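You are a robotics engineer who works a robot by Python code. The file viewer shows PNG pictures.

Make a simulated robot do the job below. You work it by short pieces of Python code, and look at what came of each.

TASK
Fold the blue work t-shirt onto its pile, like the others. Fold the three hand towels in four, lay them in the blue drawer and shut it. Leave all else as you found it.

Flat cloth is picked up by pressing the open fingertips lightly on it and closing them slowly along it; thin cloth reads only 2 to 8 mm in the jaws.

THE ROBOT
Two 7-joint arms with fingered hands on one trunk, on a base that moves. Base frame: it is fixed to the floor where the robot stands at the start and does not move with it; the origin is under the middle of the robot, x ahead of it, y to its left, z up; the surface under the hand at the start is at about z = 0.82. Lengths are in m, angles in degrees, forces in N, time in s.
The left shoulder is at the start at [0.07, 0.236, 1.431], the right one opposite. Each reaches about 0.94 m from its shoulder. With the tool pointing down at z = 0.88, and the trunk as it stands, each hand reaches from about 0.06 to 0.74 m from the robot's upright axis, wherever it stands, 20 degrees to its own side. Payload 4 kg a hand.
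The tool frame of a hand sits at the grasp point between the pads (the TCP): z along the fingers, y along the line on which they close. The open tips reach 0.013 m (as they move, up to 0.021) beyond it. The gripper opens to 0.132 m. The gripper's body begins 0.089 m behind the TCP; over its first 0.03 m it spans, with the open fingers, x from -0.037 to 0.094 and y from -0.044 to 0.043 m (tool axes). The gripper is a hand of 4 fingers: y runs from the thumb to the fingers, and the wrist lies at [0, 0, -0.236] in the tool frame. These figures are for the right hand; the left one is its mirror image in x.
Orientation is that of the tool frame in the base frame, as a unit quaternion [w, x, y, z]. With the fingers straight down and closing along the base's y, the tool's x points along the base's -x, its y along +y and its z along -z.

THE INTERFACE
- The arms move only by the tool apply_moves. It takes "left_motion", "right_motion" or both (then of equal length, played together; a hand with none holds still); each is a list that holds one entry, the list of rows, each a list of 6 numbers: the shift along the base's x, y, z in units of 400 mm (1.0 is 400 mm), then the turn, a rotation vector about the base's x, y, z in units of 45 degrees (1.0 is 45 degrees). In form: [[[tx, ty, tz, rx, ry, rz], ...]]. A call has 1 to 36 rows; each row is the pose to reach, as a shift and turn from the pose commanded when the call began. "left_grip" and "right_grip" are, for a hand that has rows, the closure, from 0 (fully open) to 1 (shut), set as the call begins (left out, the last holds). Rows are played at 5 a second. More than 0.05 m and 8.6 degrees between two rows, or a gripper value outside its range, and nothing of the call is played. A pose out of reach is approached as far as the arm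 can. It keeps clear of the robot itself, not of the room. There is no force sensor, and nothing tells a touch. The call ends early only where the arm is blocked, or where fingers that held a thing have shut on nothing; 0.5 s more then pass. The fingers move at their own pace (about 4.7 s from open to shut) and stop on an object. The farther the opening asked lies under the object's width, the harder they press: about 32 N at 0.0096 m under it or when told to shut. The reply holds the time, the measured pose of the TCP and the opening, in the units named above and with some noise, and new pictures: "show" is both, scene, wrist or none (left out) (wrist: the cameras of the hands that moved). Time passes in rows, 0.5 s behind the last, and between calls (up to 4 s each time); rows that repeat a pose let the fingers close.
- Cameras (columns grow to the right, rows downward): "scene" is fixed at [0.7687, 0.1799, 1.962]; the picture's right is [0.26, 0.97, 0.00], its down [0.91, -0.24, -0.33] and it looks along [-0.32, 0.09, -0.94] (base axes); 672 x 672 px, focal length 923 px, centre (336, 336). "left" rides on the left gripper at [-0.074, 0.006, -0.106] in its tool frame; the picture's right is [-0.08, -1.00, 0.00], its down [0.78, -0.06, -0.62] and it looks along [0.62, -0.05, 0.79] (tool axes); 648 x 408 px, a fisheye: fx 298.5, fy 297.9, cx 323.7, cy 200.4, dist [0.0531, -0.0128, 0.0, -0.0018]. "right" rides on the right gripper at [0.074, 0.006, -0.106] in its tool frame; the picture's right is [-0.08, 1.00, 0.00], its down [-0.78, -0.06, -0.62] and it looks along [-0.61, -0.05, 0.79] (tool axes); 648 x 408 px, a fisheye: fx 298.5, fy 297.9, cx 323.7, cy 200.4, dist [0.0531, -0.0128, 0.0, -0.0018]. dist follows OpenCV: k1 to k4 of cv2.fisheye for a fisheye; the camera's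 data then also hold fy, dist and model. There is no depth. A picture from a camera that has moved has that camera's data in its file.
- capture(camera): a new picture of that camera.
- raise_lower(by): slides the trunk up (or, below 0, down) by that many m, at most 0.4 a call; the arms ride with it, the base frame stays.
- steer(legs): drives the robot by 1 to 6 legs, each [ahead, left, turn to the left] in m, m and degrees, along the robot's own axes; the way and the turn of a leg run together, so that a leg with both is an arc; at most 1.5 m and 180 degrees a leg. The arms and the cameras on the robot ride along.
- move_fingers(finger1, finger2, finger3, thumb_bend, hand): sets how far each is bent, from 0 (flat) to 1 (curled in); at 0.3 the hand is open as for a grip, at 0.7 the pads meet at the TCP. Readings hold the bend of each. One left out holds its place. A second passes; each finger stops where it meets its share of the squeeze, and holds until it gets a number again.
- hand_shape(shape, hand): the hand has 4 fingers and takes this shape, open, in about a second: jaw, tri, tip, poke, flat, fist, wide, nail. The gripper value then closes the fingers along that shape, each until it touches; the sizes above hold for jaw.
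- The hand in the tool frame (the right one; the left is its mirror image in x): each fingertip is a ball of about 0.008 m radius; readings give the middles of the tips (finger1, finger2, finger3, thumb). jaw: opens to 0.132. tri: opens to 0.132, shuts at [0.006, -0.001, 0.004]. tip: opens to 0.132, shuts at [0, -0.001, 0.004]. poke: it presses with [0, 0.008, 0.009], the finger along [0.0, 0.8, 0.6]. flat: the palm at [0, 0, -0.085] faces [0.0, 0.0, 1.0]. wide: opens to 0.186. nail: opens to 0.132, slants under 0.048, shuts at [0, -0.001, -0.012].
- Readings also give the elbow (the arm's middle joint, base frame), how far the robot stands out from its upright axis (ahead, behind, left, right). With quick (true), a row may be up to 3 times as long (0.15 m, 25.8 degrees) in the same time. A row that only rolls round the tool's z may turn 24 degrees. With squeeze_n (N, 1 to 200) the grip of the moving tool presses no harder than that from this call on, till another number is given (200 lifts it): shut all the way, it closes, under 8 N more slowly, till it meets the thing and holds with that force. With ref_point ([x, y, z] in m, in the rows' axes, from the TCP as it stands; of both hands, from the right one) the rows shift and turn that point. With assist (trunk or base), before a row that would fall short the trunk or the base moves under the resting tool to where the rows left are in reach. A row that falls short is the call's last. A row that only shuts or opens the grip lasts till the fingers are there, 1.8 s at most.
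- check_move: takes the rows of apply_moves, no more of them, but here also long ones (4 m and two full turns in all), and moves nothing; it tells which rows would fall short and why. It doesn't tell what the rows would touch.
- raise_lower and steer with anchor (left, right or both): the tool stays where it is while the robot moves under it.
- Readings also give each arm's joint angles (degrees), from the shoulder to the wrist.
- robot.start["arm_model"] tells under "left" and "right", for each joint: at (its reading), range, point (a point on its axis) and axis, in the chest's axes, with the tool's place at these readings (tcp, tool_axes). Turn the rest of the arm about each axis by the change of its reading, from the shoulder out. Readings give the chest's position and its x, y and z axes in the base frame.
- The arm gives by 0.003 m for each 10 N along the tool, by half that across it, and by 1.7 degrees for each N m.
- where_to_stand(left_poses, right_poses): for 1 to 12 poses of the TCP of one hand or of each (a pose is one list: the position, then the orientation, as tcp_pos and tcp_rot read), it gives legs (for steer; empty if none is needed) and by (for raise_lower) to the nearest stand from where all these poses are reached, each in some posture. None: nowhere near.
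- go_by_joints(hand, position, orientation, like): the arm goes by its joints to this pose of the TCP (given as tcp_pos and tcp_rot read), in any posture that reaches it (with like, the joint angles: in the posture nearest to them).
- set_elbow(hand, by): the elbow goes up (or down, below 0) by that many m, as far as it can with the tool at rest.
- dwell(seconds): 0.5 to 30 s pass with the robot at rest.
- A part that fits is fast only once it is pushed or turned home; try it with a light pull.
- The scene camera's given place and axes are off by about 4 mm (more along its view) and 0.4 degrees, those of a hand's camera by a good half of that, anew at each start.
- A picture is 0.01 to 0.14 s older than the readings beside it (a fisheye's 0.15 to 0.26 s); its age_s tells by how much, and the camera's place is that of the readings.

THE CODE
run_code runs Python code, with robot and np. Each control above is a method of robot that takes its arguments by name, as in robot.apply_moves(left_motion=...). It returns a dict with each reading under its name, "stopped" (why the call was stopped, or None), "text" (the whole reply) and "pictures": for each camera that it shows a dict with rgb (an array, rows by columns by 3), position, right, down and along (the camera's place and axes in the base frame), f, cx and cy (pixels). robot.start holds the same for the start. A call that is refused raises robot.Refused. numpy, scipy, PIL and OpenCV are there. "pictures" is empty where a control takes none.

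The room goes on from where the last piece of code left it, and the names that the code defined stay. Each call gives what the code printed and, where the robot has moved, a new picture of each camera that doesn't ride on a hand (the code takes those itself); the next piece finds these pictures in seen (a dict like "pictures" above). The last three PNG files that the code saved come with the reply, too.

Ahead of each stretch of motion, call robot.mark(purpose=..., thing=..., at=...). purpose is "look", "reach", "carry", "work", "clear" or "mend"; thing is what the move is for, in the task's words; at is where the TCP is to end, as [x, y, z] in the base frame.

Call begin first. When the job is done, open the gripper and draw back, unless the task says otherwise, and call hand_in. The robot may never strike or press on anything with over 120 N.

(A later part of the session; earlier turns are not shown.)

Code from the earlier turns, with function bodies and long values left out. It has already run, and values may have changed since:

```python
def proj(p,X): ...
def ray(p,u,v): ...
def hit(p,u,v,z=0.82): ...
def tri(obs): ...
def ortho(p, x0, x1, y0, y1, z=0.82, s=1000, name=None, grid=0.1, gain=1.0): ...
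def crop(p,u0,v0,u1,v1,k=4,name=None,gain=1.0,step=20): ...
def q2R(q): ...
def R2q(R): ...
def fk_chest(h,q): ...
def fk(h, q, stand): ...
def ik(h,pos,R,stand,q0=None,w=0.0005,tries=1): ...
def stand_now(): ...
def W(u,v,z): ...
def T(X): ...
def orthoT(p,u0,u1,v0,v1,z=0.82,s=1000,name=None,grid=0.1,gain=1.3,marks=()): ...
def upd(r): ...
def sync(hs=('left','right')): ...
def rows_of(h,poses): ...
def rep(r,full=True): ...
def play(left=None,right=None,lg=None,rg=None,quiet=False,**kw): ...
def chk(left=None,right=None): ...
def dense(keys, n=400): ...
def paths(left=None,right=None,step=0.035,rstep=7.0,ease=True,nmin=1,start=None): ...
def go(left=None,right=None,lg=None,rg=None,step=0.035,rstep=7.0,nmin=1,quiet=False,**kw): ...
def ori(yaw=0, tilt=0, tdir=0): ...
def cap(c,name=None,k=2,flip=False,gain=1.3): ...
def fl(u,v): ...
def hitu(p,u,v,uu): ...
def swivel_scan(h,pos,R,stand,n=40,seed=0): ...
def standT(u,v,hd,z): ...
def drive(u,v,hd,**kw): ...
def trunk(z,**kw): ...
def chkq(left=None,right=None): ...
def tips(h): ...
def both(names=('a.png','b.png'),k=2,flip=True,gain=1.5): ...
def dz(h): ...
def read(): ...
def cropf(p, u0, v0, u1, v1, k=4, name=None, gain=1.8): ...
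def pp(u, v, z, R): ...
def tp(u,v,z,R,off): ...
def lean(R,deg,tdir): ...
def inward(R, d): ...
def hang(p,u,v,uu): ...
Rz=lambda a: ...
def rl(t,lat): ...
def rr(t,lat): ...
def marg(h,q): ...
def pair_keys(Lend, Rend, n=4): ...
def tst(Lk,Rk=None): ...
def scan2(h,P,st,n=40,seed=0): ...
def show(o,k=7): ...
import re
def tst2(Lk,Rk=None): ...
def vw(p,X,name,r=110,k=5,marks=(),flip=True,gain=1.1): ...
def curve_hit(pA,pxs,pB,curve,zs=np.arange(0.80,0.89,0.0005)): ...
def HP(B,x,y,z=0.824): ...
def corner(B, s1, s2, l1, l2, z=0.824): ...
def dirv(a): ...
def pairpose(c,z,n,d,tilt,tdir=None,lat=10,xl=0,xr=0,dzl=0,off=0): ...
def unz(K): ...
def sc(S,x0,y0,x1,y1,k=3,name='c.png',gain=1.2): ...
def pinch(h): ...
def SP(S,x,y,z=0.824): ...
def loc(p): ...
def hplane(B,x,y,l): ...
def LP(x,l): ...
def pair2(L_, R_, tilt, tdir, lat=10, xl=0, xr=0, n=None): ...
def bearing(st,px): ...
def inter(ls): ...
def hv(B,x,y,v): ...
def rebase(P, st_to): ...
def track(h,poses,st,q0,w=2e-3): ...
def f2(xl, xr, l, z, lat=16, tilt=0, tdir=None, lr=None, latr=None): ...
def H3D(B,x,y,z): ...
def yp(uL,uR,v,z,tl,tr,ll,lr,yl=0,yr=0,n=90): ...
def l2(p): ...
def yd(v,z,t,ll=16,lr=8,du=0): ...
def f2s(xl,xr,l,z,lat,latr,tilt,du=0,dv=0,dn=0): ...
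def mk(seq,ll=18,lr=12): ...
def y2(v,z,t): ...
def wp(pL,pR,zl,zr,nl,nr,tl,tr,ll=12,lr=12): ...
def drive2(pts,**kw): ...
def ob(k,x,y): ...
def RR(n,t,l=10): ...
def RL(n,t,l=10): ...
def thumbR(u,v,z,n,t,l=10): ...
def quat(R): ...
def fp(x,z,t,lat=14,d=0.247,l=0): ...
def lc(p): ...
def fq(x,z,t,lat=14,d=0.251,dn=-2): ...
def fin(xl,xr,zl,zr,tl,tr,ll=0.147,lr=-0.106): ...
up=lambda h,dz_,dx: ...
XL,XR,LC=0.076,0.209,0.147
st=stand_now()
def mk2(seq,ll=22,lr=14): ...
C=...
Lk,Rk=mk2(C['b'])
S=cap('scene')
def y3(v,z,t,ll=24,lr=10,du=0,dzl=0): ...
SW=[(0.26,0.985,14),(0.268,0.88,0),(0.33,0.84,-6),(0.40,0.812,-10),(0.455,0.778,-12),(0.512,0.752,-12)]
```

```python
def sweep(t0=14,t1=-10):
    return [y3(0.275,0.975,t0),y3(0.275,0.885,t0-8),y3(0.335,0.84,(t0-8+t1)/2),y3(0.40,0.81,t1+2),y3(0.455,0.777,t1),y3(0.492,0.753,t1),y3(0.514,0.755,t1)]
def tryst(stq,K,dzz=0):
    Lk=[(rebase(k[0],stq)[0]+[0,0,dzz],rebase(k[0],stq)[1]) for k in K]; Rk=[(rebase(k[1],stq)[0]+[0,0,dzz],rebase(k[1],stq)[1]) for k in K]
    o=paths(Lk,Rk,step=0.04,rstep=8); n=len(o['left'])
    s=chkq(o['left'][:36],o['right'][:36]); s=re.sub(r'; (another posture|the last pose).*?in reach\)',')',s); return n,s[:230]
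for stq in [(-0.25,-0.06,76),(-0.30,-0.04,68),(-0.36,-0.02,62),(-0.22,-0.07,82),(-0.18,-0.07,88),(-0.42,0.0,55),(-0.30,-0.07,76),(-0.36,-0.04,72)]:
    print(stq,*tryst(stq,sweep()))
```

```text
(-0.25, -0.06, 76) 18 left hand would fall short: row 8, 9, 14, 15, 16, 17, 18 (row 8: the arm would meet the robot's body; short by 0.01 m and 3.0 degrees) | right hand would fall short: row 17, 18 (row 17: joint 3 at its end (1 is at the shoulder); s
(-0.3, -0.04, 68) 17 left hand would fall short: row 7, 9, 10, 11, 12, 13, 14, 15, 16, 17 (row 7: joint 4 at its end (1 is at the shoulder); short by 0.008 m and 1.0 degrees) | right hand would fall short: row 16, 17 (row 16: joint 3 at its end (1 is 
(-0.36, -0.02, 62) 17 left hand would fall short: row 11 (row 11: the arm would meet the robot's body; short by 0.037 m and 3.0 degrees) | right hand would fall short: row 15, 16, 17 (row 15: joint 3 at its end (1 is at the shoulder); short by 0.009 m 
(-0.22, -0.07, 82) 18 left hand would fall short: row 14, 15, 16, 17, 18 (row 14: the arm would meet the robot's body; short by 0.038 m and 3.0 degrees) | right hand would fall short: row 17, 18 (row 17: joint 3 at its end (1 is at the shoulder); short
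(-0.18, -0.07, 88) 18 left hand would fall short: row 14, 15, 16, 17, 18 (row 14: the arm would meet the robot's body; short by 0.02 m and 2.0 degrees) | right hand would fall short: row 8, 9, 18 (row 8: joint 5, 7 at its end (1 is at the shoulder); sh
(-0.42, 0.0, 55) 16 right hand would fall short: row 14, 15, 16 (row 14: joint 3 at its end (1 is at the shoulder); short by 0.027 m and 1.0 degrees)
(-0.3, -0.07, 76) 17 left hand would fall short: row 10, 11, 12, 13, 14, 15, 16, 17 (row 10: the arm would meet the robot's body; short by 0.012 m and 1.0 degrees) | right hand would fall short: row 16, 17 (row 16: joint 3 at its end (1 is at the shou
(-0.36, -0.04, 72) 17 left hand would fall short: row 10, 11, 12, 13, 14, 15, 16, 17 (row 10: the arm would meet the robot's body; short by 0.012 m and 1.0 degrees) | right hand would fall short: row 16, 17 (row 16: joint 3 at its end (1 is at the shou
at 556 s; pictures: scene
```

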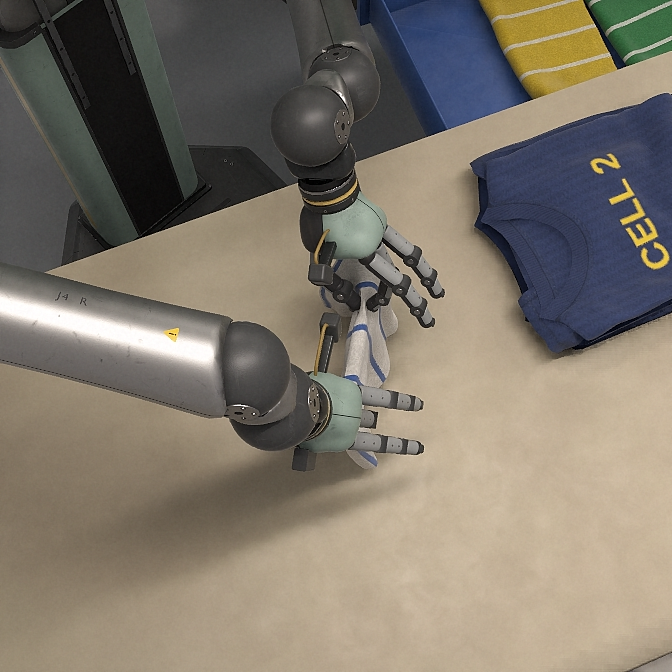

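```python
def tryst2(stq,K,dzz=0):
    Lk=[];Rk=[]
    for i,k in enumerate(K):
        o_=np.array([0,0,dzz if i>0 else 0])
        a=rebase(k[0],stq); b=rebase(k[1],stq); Lk.append((a[0]+o_,a[1])); Rk.append((b[0]+o_,b[1]))
    o=paths(Lk,Rk,step=0.04,rstep=8); n=len(o['left'])
    s=chkq(o['left'][:36],o['right'][:36]); s=re.sub(r'; (another posture|the last pose).*?in reach\)',')',s); s=s.replace('(1 is at the shoulder)','').replace('hand would fall short','')
    return n,s[:260]
for stq in [(-0.42,0.0,55),(-0.42,0.06,52),(-0.40,0.05,58),(-0.45,0.08,50),(-0.36,0.04,60),(-0.45,0.12,45)]:
    for dzz in (0,0.06):
        print(stq,dzz,*tryst2(stq,sweep(),dzz))
```

```text
(-0.42, 0.0, 55) 0 16 right : row 14, 15, 16 (row 14: joint 3 at its end ; short by 0.027 m and 1.0 degrees)
(-0.42, 0.0, 55) 0.06 15 left : row 13, 14, 15 (row 13: the arm would meet the robot's body; short by 0.038 m and 1.0 degrees) | right : row 13, 14, 15 (row 13: joint 3 at its end ; short by 0.006 m and 0.0 degrees)
(-0.42, 0.06, 52) 0 17 right : row 16, 17 (row 16: joint 3 at its end ; short by 0.029 m and 0.0 degrees)
(-0.42, 0.06, 52) 0.06 16 left : row 12, 14, 15, 16 (row 12: the arm would meet the robot's body; short by 0.01 m and 1.0 degrees) | right : row 16 (row 16: joint 3 at its end ; short by 0.02 m and 0.0 degrees)
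(-0.4, 0.05, 58) 0 18 right : row 17, 18 (row 17: joint 3 at its end ; short by 0.009 m and 0.0 degrees)
(-0.4, 0.05, 58) 0.06 16 left : row 13, 14, 15, 16 (row 13: the arm would meet the robot's body; short by 0.028 m and 1.0 degrees)
(-0.45, 0.08, 50) 0 17 right : row 16, 17 (row 16: joint 3 at its end ; short by 0.028 m and 0.0 degrees)
(-0.45, 0.08, 50) 0.06 16 left : row 13, 14, 15, 16 (row 13: the arm would meet the robot's body; short by 0.026 m and 1.0 degrees) | right : row 16 (row 16: joint 3 at its end ; short by 0.019 m and 0.0 degrees)
(-0.36, 0.04, 60) 0 18 left : row 8 (row 8: the arm would meet the robot's body; short by 0.011 m and 1.0 degrees) | right : row 18 (row 18: joint 3 at its end ; short by 0.021 m and 0.0 degrees)
(-0.36, 0.04, 60) 0.06 17 left : row 8, 11, 15, 16, 17 (row 8: the arm would meet the robot's body; short by 0.009 m and 0.0 degrees)
(-0.45, 0.12, 45) 0 18 left : row 8, 9 (row 8: the arm would meet the robot's body; short by 0.023 m and 3.0 degrees) | right : row 17, 18 (row 17: joint 3 at its end ; short by 0.016 m and 0.0 degrees)
(-0.45, 0.12, 45) 0.06 17 left : row 8, 13, 14, 15, 16, 17 (row 8: the arm would meet the robot's body; short by 0.023 m and 2.0 degrees)
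at 556 s; pictures: scene
```

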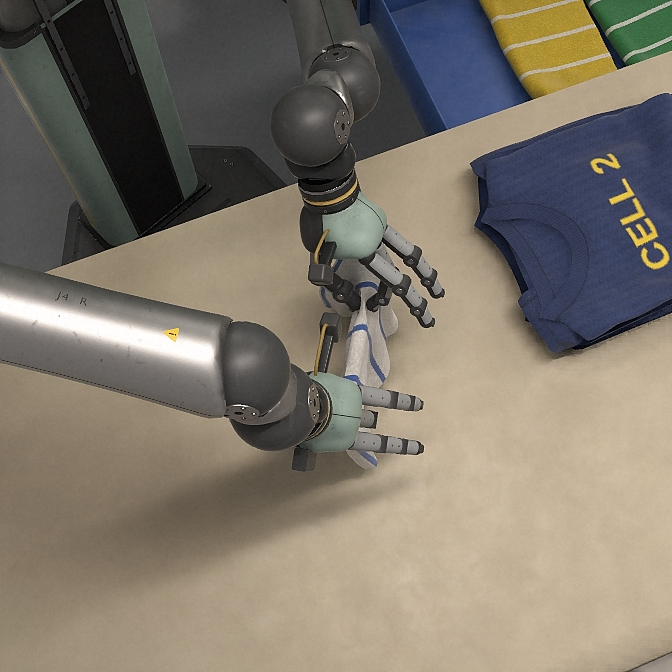

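```python
def y3(v,z,t,ll=24,lr=10,du=0,dzl=0,dt=0):
    return pp(-0.220+du,v,z+dzl,RL(90,t+dt,ll)),pp(-0.087+du,v,z,RR(90,t-dt,lr))
def sweep(t0=14,t1=-7):
    return [y3(0.275,0.975,t0,dt=3),y3(0.275,0.885,t0-8,dt=2),y3(0.335,0.84,(t0-8+t1)/2,dt=1),y3(0.40,0.81,t1+2),y3(0.455,0.777,t1,dt=-1),y3(0.492,0.753,t1,dt=-2),y3(0.514,0.755,t1,dt=-2)]
for u_ in (-0.42,-0.40,-0.38):
    for v_ in (0.03,0.05,0.07):
        for hd in (57,61):
            print((u_,v_,hd),*tryst2((u_,v_,hd),sweep()))
```

```text
(-0.42, 0.03, 57) 17 right : row 17 (row 17: joint 3 at its end ; short by 0.017 m and 0.0 degrees)
(-0.42, 0.03, 61) 17 every row is in reach
(-0.42, 0.05, 57) 17 every row is in reach
(-0.42, 0.05, 61) 18 every row is in reach
(-0.42, 0.07, 57) 18 left : row 8 (row 8: the arm would meet the robot's body; short by 0.005 m and 0.0 degrees)
(-0.42, 0.07, 61) 18 left : row 8 (row 8: the arm would meet the robot's body; short by 0.01 m and 1.0 degrees)
(-0.4, 0.03, 57) 17 right : row 17 (row 17: joint 3 at its end ; short by 0.013 m and 0.0 degrees)
(-0.4, 0.03, 61) 17 every row is in reach
(-0.4, 0.05, 57) 18 every row is in reach
(-0.4, 0.05, 61) 18 every row is in reach
(-0.4, 0.07, 57) 18 left : row 8, 9 (row 8: the arm would meet the robot's body; short by 0.02 m and 1.0 degrees)
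(-0.4, 0.07, 61) 18 left : row 8, 9 (row 8: the arm would meet the robot's body; short by 0.02 m and 1.0 degrees)
(-0.38, 0.03, 57) 17 right : row 17 (row 17: joint 3 at its end ; short by 0.008 m and 0.0 degrees)
(-0.38, 0.03, 61) 18 every row is in reach
(-0.38, 0.05, 57) 18 left : row 8 (row 8: the arm would meet the robot's body; short by 0.012 m and 1.0 degrees)
(-0.38, 0.05, 61) 18 left : row 8 (row 8: the arm would meet the robot's body; short by 0.011 m and 1.0 degrees)
(-0.38, 0.07, 57) 18 left : row 8, 9, 10 (row 8: the arm would meet the robot's body; short by 0.031 m and 1.0 degrees)
(-0.38, 0.07, 61) 19 left : row 8, 9, 10 (row 8: the arm would meet the robot's body; short by 0.011 m and 0.0 degrees)
at 556 s; pictures: scene
```

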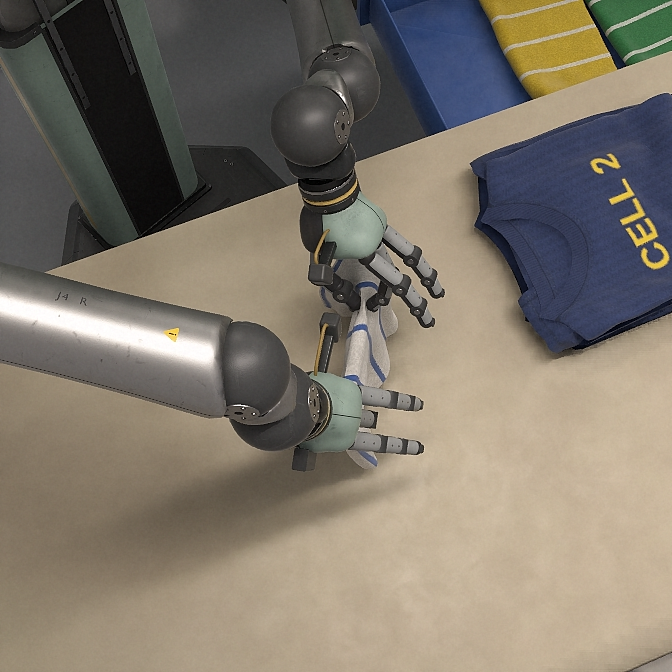

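```python
stH=(-0.41,0.042,60)
K=sweep(); K[0]=y3(0.275,0.988,15,dt=3)
print(tryst2(stH,K))
Lk=[rebase(K[0][0],stH)]; Rk=[rebase(K[0][1],stH)]
s=tst2(Lk,Rk); print(s,T(Lk[0][0]),T(Rk[0][0]))
print([round(min(a[2][1] for a in scan2('right',k,st,n=14)+[(0,0,[0,0,0])]),3) for k in paths(Lk,Rk)['right'][1::2]])
```

```text
(18, 'every row is in reach')
every row is in reach [ 0.01074346 -0.01317353  0.99234417] [ 0.11689995 -0.09802801  0.99281644]
[np.float64(-0.346), np.float64(-0.393), np.float64(-0.429), np.float64(-0.456)]
at 556 s; pictures: scene
```

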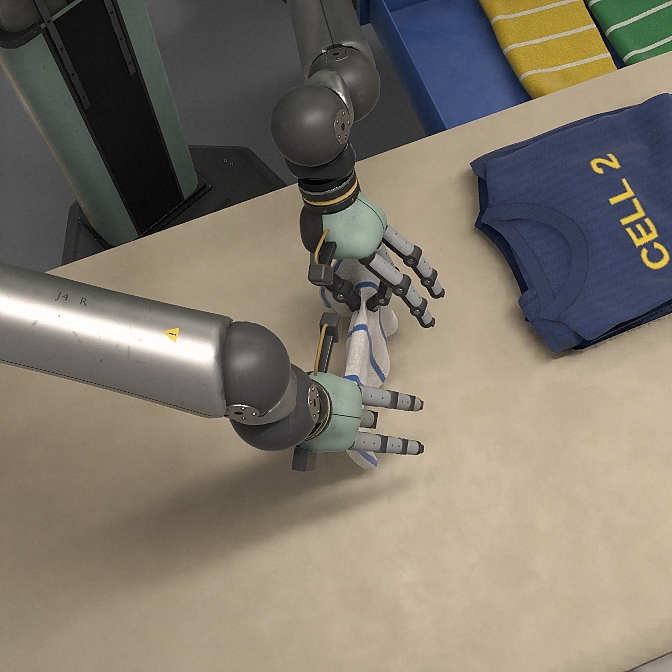

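```python
robot.mark(purpose='carry',thing='white hand towel',at=[float(x) for x in K[-2][0][0]])
r=drive(-0.42,0.0,22.5)
st=stand_now()
Lk=[rebase(K[0][0],stH)]; Rk=[rebase(K[0][1],stH)]
s=tst2(Lk,Rk); ev_=[round(min(a[2][1] for a in scan2('right',k,st,n=14)+[(0,0,[0,0,0])]),3) for k in paths(Lk,Rk)['right'][1::2]]
print(s,ev_,tryst2(stH,K))
```

```text
t=558.2 stopped=None
 L uvz=[0.0949 0.182  0.9891] err_mm=[0. 0. 0.] 0.0deg w=0.0056 q=[16.6, -2.3, -31.3, 106.4, -32.3, -94.4, 95.8] elb=[-0.32  0.27  1.05]
 R uvz=[0.2115 0.1105 0.9902] err_mm=[0. 0. 0.] 0.0deg w=0.0059 q=[91.8, 31.1, -108.7, 75.9, -58.6, 17.2, 101.2] elb=[ 0.08 -0.21  1.37]
 base=[-0.2476, 0.1301, 29.6] chest z=1.3703 out=[0.72, 0.29, 0.3, 0.47]
 leg [-0.101  0.122  1.3  ] stand uv [-0.424 -0.001  0.   ] 22.8
every row is in reach [np.float64(-0.258), np.float64(-0.305), np.float64(-0.341), np.float64(-0.369)] (18, 'every row is in reach')
at 560 s; pictures: scene
```

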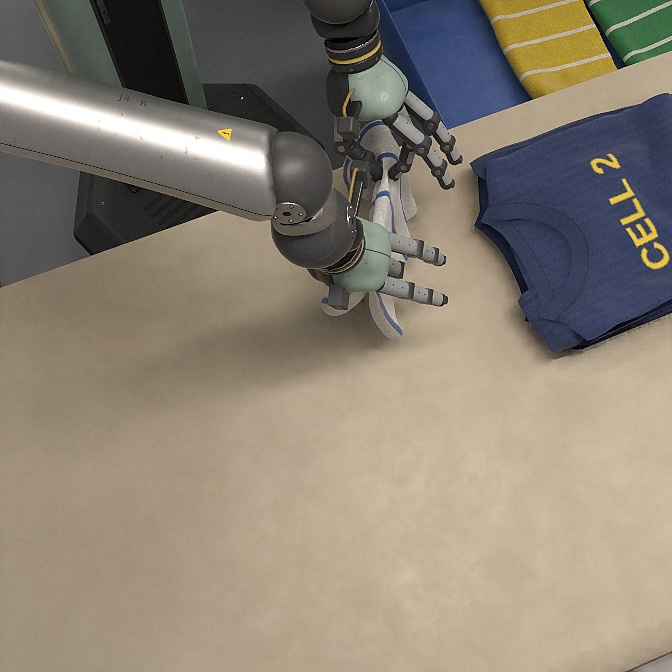

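```python
r=go(Lk,Rk,step=0.03)
if not r['stopped']:
    r=drive(*stH)
    B1,B2=both(gain=1.3)
```

```text
t=562.6 stopped=None
 L uvz=[-0.1331  0.0703  0.9926] err_mm=[0.8 0.2 0.3] 0.1deg w=0.0056 q=[0.2, 12.6, -57.0, 137.7, -37.5, -105.1, 119.9] elb=[-0.45  0.3   1.02]
 R uvz=[-0.0252 -0.0119  0.9926] err_mm=[ 0.3 -0.1 -0.2] 0.2deg w=0.0059 q=[90.7, 57.8, -108.6, 138.1, -61.7, -15.2, 133.9] elb=[ 0.03 -0.36  1.36]
 base=[-0.2475, 0.1301, 29.6] chest z=1.3685 out=[0.46, 0.29, 0.37, 0.59]
t=564.9 stopped=None
 L uvz=[-0.219   0.2714  0.9926] err_mm=[0. 0. 0.] 0.0deg w=0.0056 q=[0.1, 12.5, -57.1, 137.7, -37.5, -105.3, 119.7] elb=[-0.61  0.26  1.02]
 R uvz=[-0.0837  0.2718  0.9928] err_mm=[0. 0. 0.] 0.0deg w=0.0056 q=[90.7, 57.9, -108.6, 138.2, -61.6, -15.0, 133.9] elb=[0.18 0.03 1.36]
 base=[-0.238, 0.1763, 66.6] chest z=1.3687 out=[0.46, 0.29, 0.37, 0.59]
 leg [3.90e-02 2.40e-02 3.72e+01] stand uv [-0.409  0.044  0.   ] 59.8
at 566 s; pictures: scene, a.png, b.png
```

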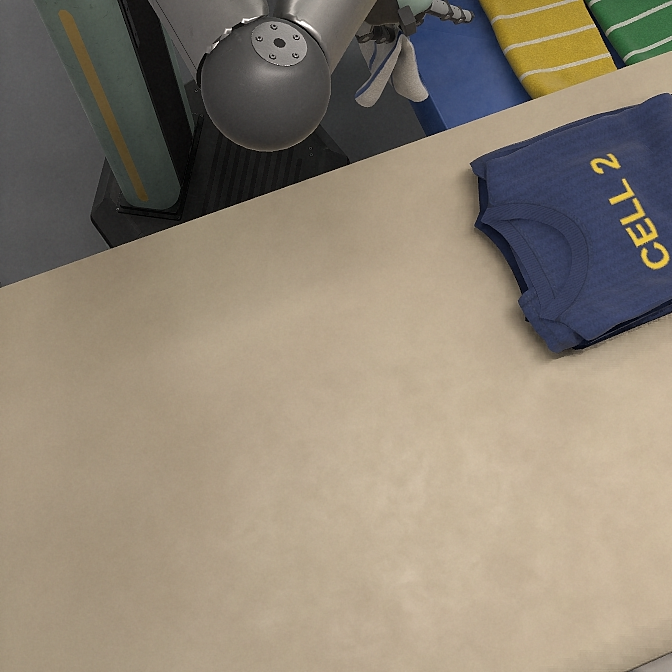

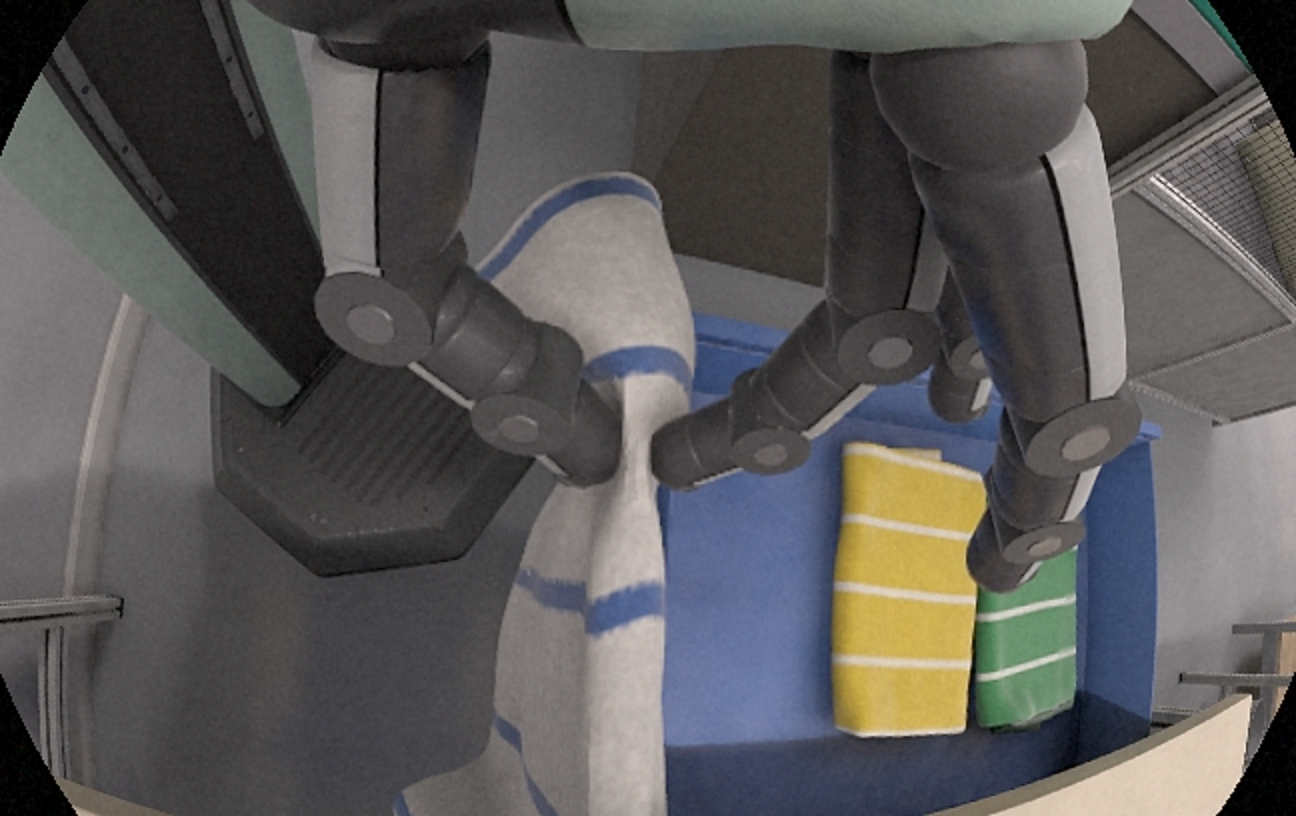

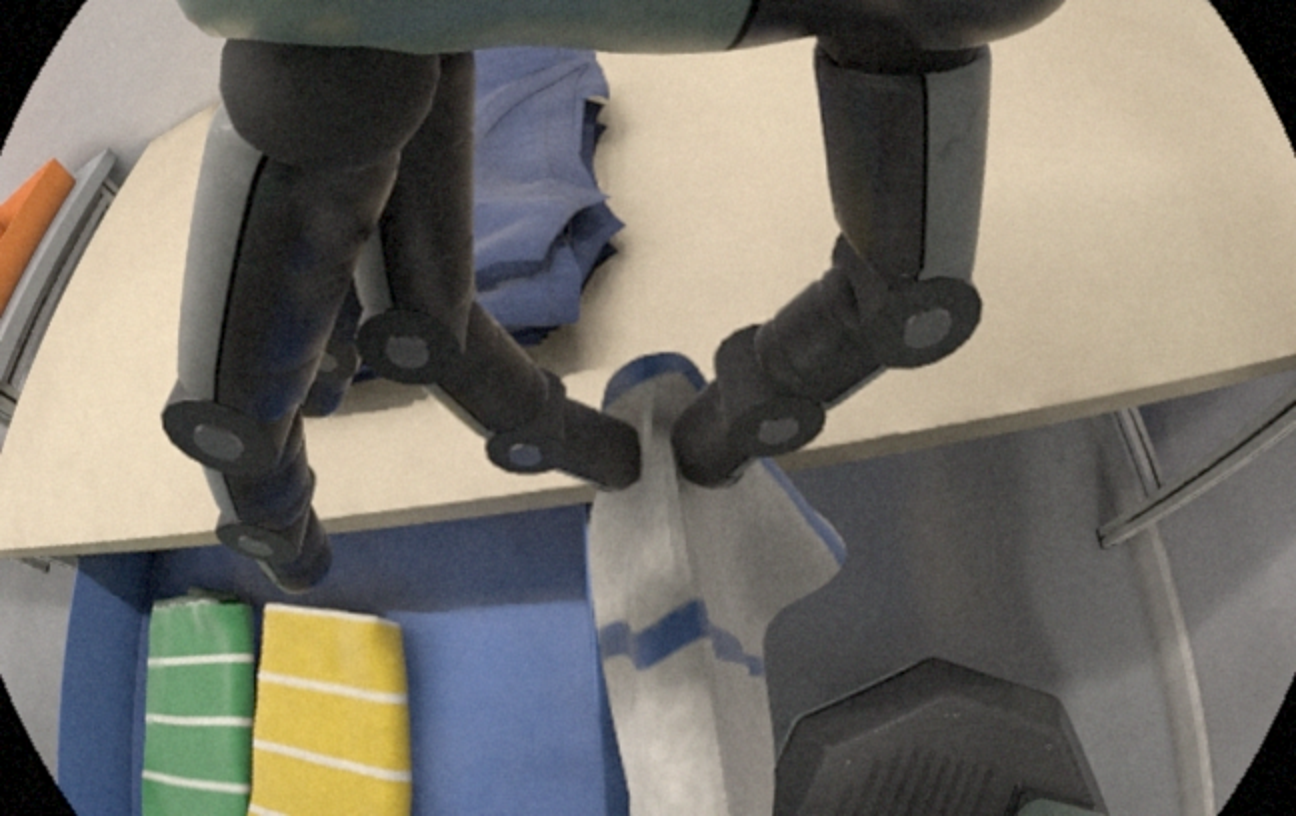

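```python
print('near rim R',H3D(B2,587,512,0.777),H3D(B2,603,790,0.777),'floor edge L',H3D(B1,672,500,0.683))
print('yellow fold R',H3D(B2,403,630,0.70),H3D(B2,412,800,0.70),'L',H3D(B1,843,450,0.70),H3D(B1,833,650,0.70))
print('table edge',H3D(B2,400,513,0.82),H3D(B2,900,430,0.82),'front L',H3D(B1,730,318,0.788),H3D(B1,730,337,0.788))
S=seen['scene']; print('corners',SP(S,367,105,0.865),SP(S,420,100,0.865),SP(S,427,92,0.865))
K=sweep()[1:]
print(tst2(*unz(K)))
```

```text
near rim R [-0.019  0.346  0.777] [-0.18   0.347  0.777] floor edge L [-0.241  0.379  0.683]
yellow fold R [-0.071  0.523  0.7  ] [-0.202  0.515  0.7  ] L [-0.293  0.522  0.7  ] [-0.128  0.517  0.7  ]
table edge [-0.021  0.45   0.82 ] [-0.017  0.165  0.82 ] front L [-0.349  0.377  0.788] [-0.336  0.377  0.788]
corners [-0.06646833  0.22380216] [-0.04666082  0.29485676] [-0.05488534  0.30902047]
every row is in reach
at 568 s; pictures: scene
```

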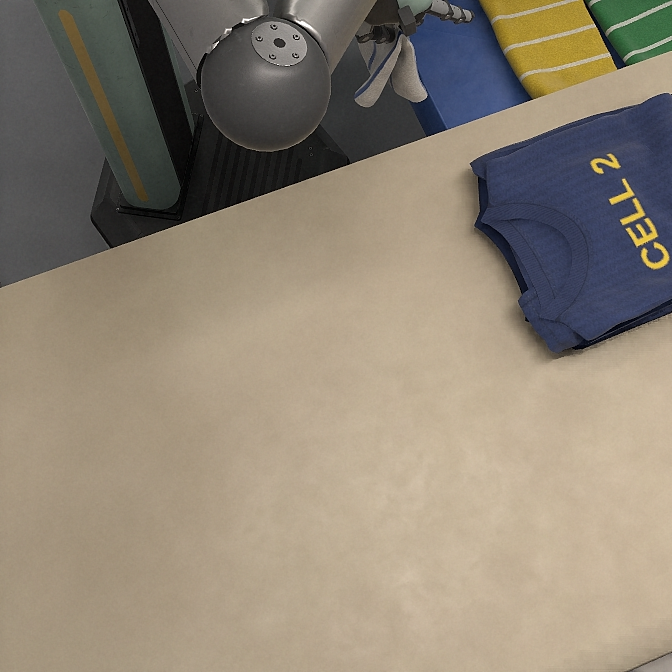

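```python
r=go(*unz(K[:3]),step=0.02)
B1,B2=both(gain=1.3)
S=cap('scene'); sc(S,300,0,560,170,k=4,name='c.png')
```

```text
t=572.3 stopped=None
 L uvz=[-0.2227  0.4012  0.8147] err_mm=[-0.6  0.8  0.1] 0.4deg w=0.005 q=[-4.2, -7.1, -1.2, 100.0, -81.2, -74.2, 113.4] elb=[-0.54  0.21  1.02]
 R uvz=[-0.0866  0.4013  0.8141] err_mm=[-0.5  0.8 -0.8] 0.3deg w=0.005 q=[74.2, 21.7, -111.8, 80.8, -59.9, 0.5, 119.4] elb=[0.08 0.21 1.27]
 base=[-0.2379, 0.1763, 66.6] chest z=1.3686 out=[0.58, 0.29, 0.3, 0.42]
at 573 s; pictures: scene, a.png, b.png, c.png
```

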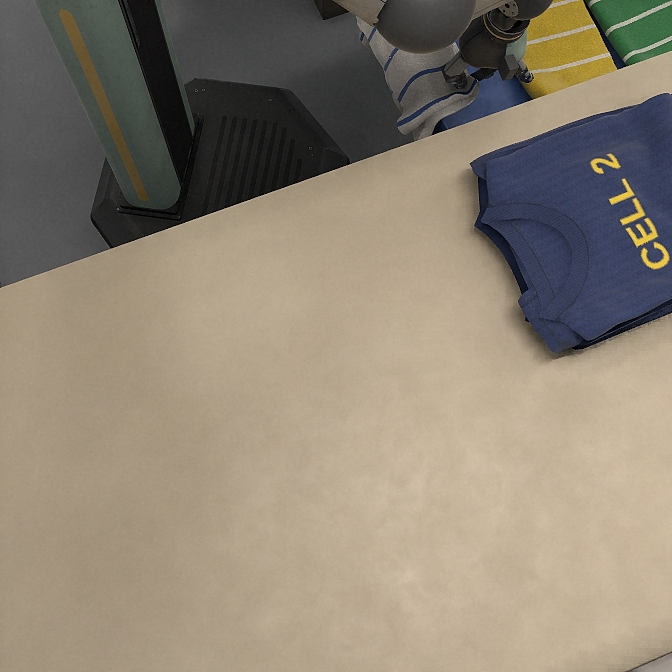

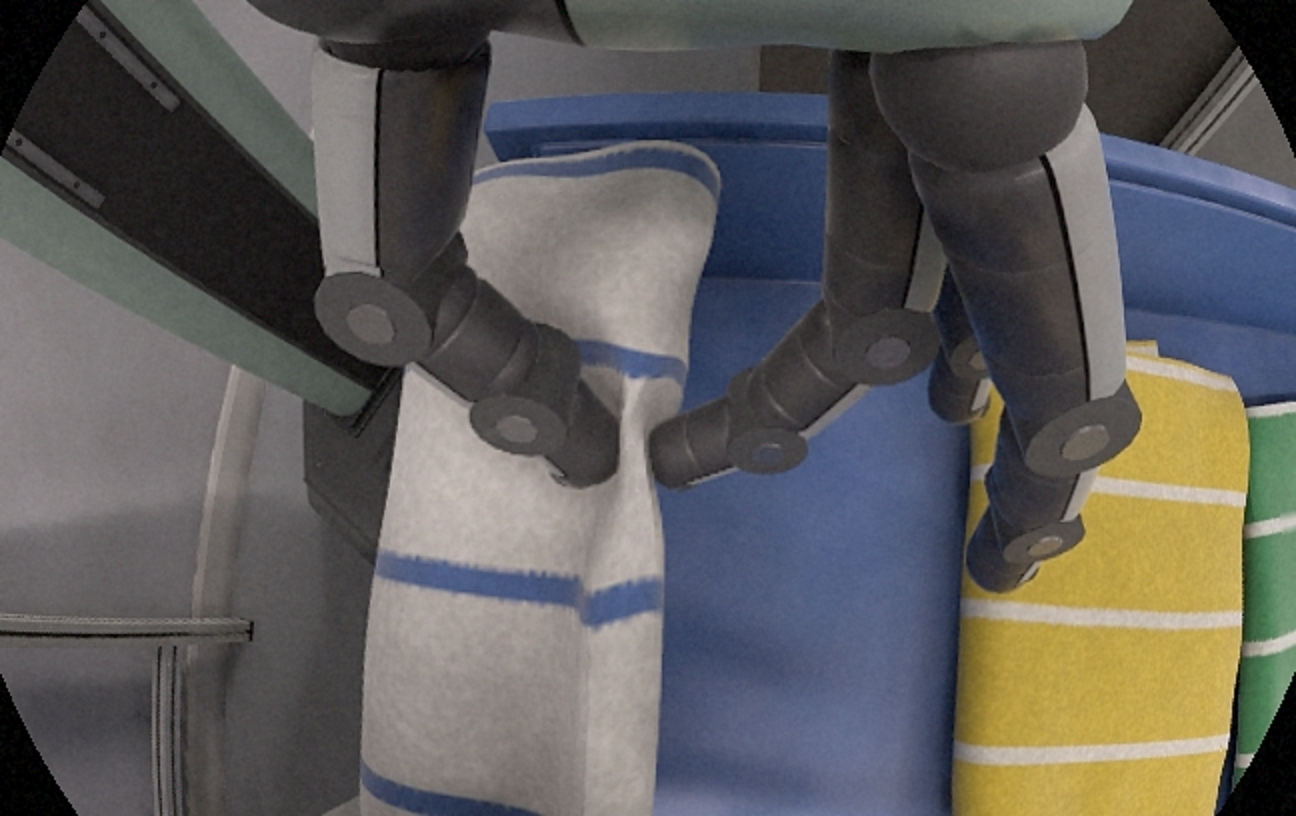

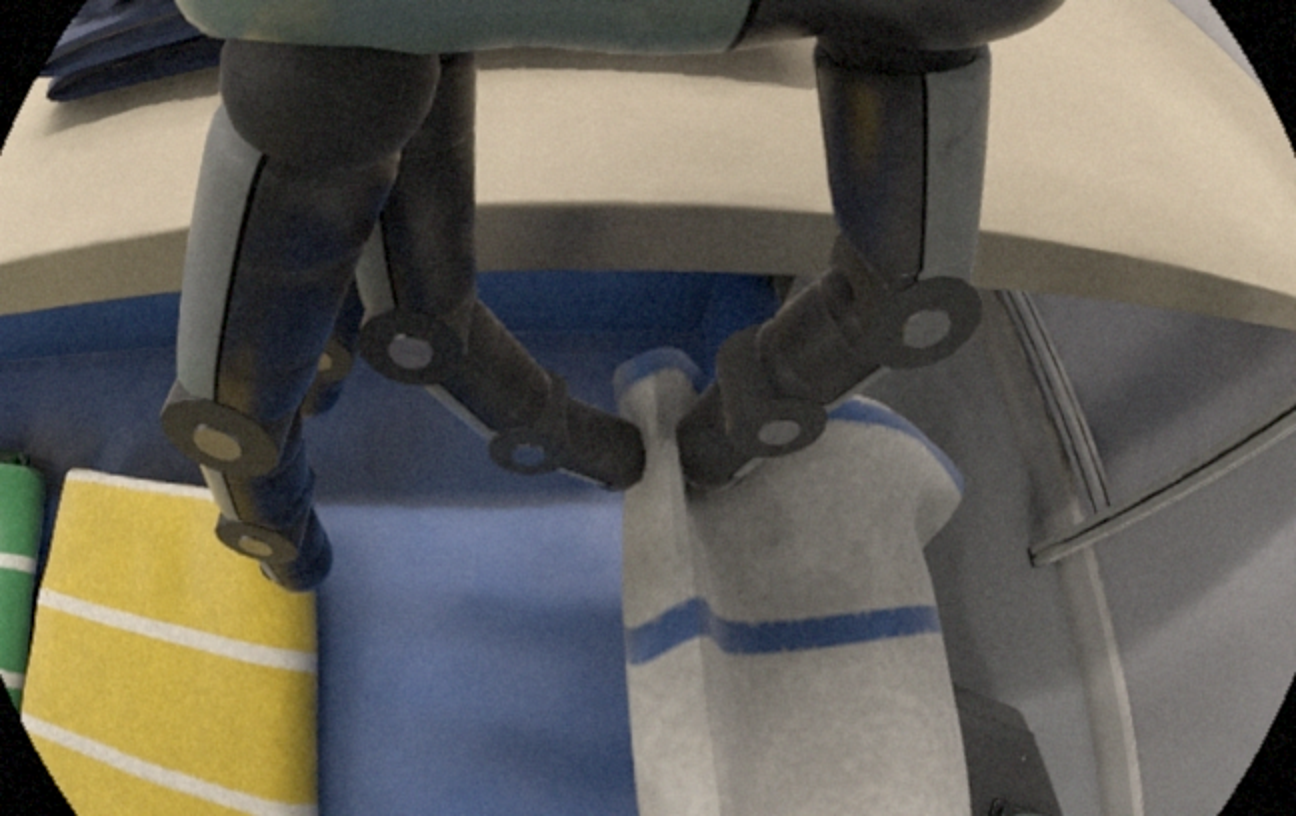

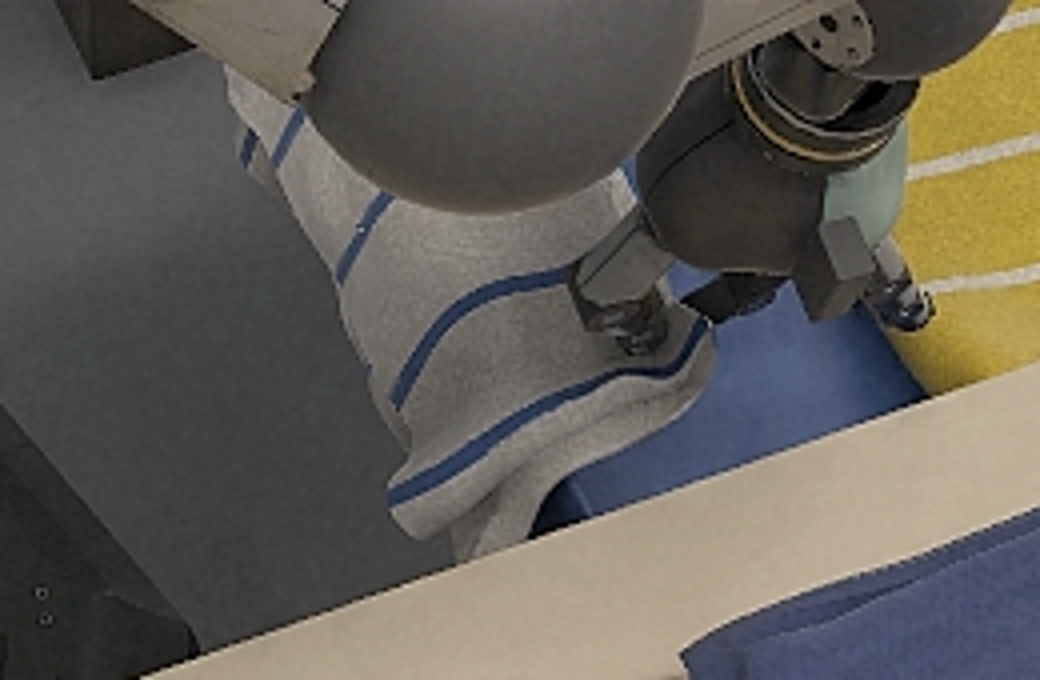

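```python
K2=[y3(0.452,0.779,-7,dt=-1,du=0.002),y3(0.488,0.753,-7,dt=-2,du=0.002)]
s=tst2(*unz(K2+[y3(0.508,0.755,-7,dt=-2,du=0.002)])); print(s)
if 'every' in tst2(*unz(K2)):
    r=go(*unz(K2),step=0.016)
    print(tips('left').round(3),tips('right').round(3))
    B1,B2=both(gain=1.3)
    S=cap('scene'); sc(S,340,0,600,170,k=4,name='c.png')
```

```text
every row is in reach
t=574.7 stopped=None
 L uvz=[-0.2205  0.4896  0.7567] err_mm=[-0.4  0.9 -0.8] 0.2deg w=0.0053 q=[8.5, -0.3, 0.3, 76.4, -68.6, -63.4, 99.7] elb=[-0.53  0.29  1.03]
 R uvz=[-0.0845  0.4896  0.7569] err_mm=[-0.4  1.1 -1. ] 0.1deg w=0.005 q=[68.1, -0.1, -118.4, 39.0, -57.1, 17.0, 106.4] elb=[-0.04  0.27  1.23]
 base=[-0.2379, 0.1763, 66.6] chest z=1.3685 out=[0.65, 0.29, 0.29, 0.3]
[[-0.197  0.568  0.75 ]
 [-0.219  0.494  0.753]
 [-0.24   0.564  0.732]
 [-0.219  0.474  0.756]] [[-0.109  0.567  0.75 ]
 [-0.086  0.495  0.752]
 [-0.062  0.575  0.744]
 [-0.085  0.475  0.754]]
at 575 s; pictures: scene, a.png, b.png, c.png
```

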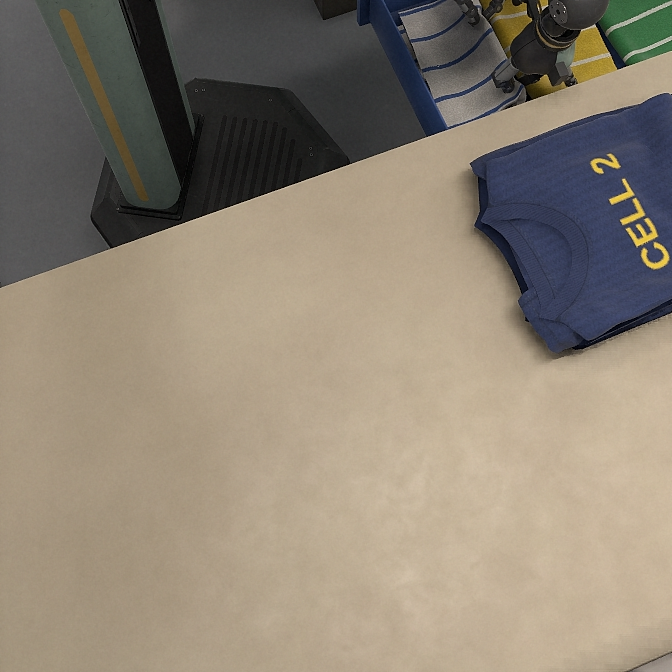

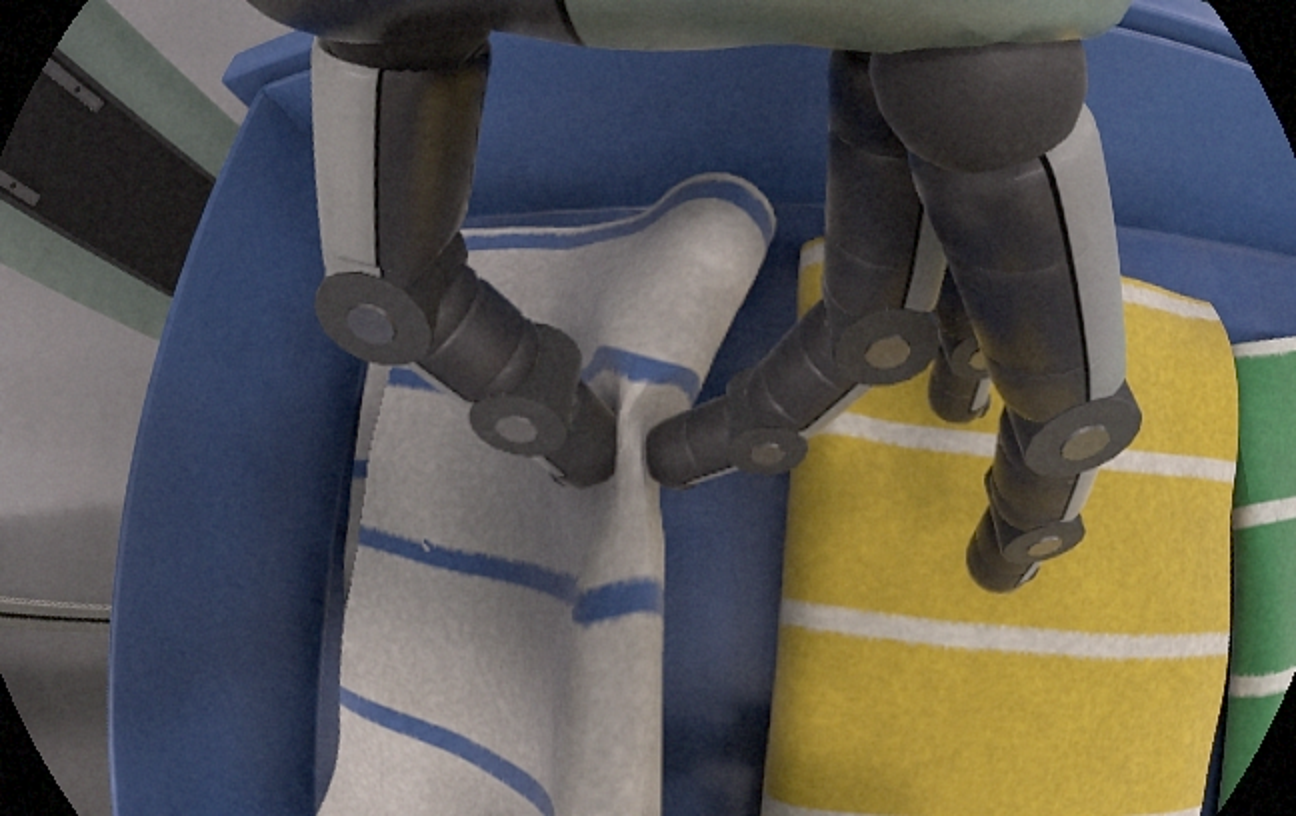

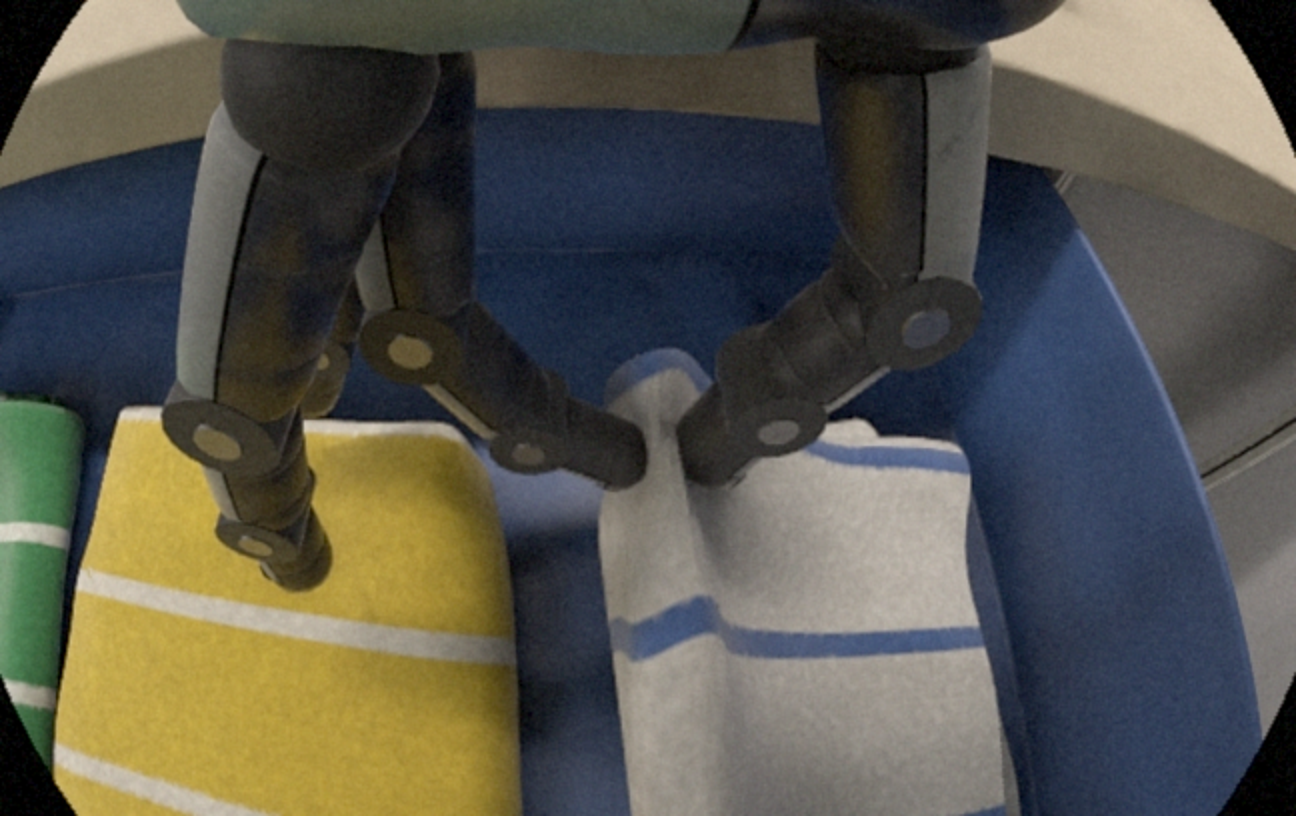

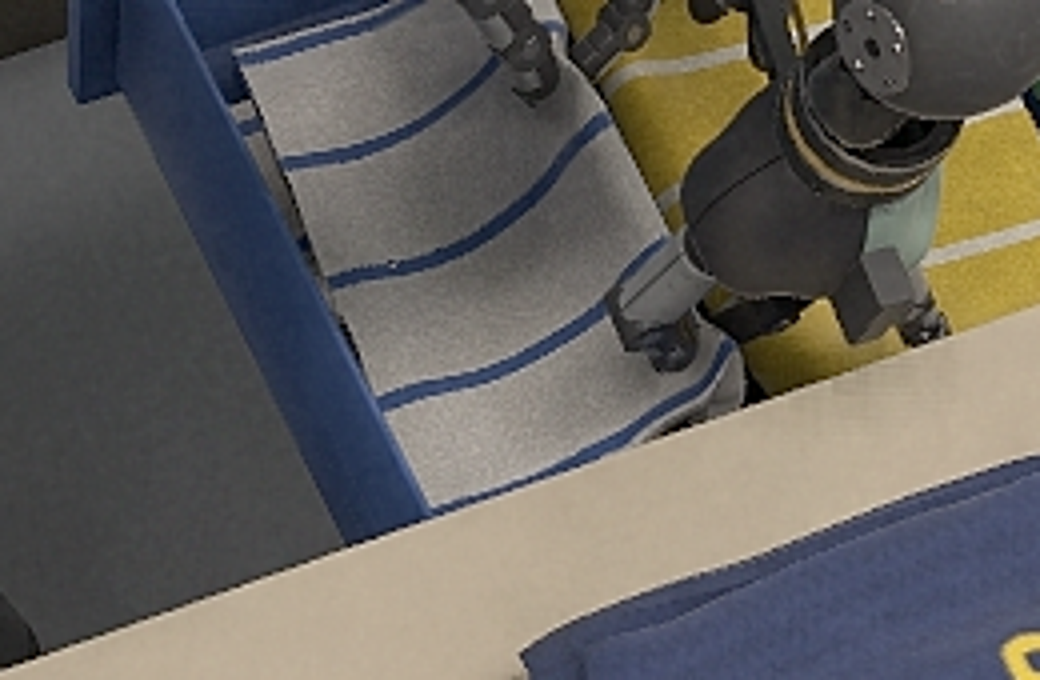

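```python
robot.mark(purpose='clear',thing='white hand towel',at=[float(x) for x in y3(0.48,0.88,5)[0][0]])
vs=[0.488,0.489,0.491,0.493,0.495,0.497,0.498]
Ks=[y3(v,0.753,-7,dt=-2,du=0.002) for v in vs]
r=play(*unz(Ks),lg=0.64,rg=0.64)
B1,B2=both(gain=1.3)
S=cap('scene'); sc(S,340,0,600,170,k=4,name='c.png')
```

```text
t=578.1 stopped=None
 L uvz=[-0.2199  0.4997  0.7574] err_mm=[ 0.2  1.  -0.1] 0.2deg w=0.0488 q=[10.0, 0.0, 0.7, 74.7, -68.7, -63.2, 99.3] elb=[-0.53  0.3   1.03]
 R uvz=[-0.0843  0.4992  0.7584] err_mm=[-0.2  0.8  0.5] 0.1deg w=0.0479 q=[67.6, -3.1, -120.1, 33.5, -57.4, 20.1, 105.1] elb=[-0.05  0.28  1.22]
 base=[-0.2379, 0.1763, 66.6] chest z=1.3684 out=[0.67, 0.29, 0.29, 0.3]
at 578 s; pictures: scene, a.png, b.png, c.png
```

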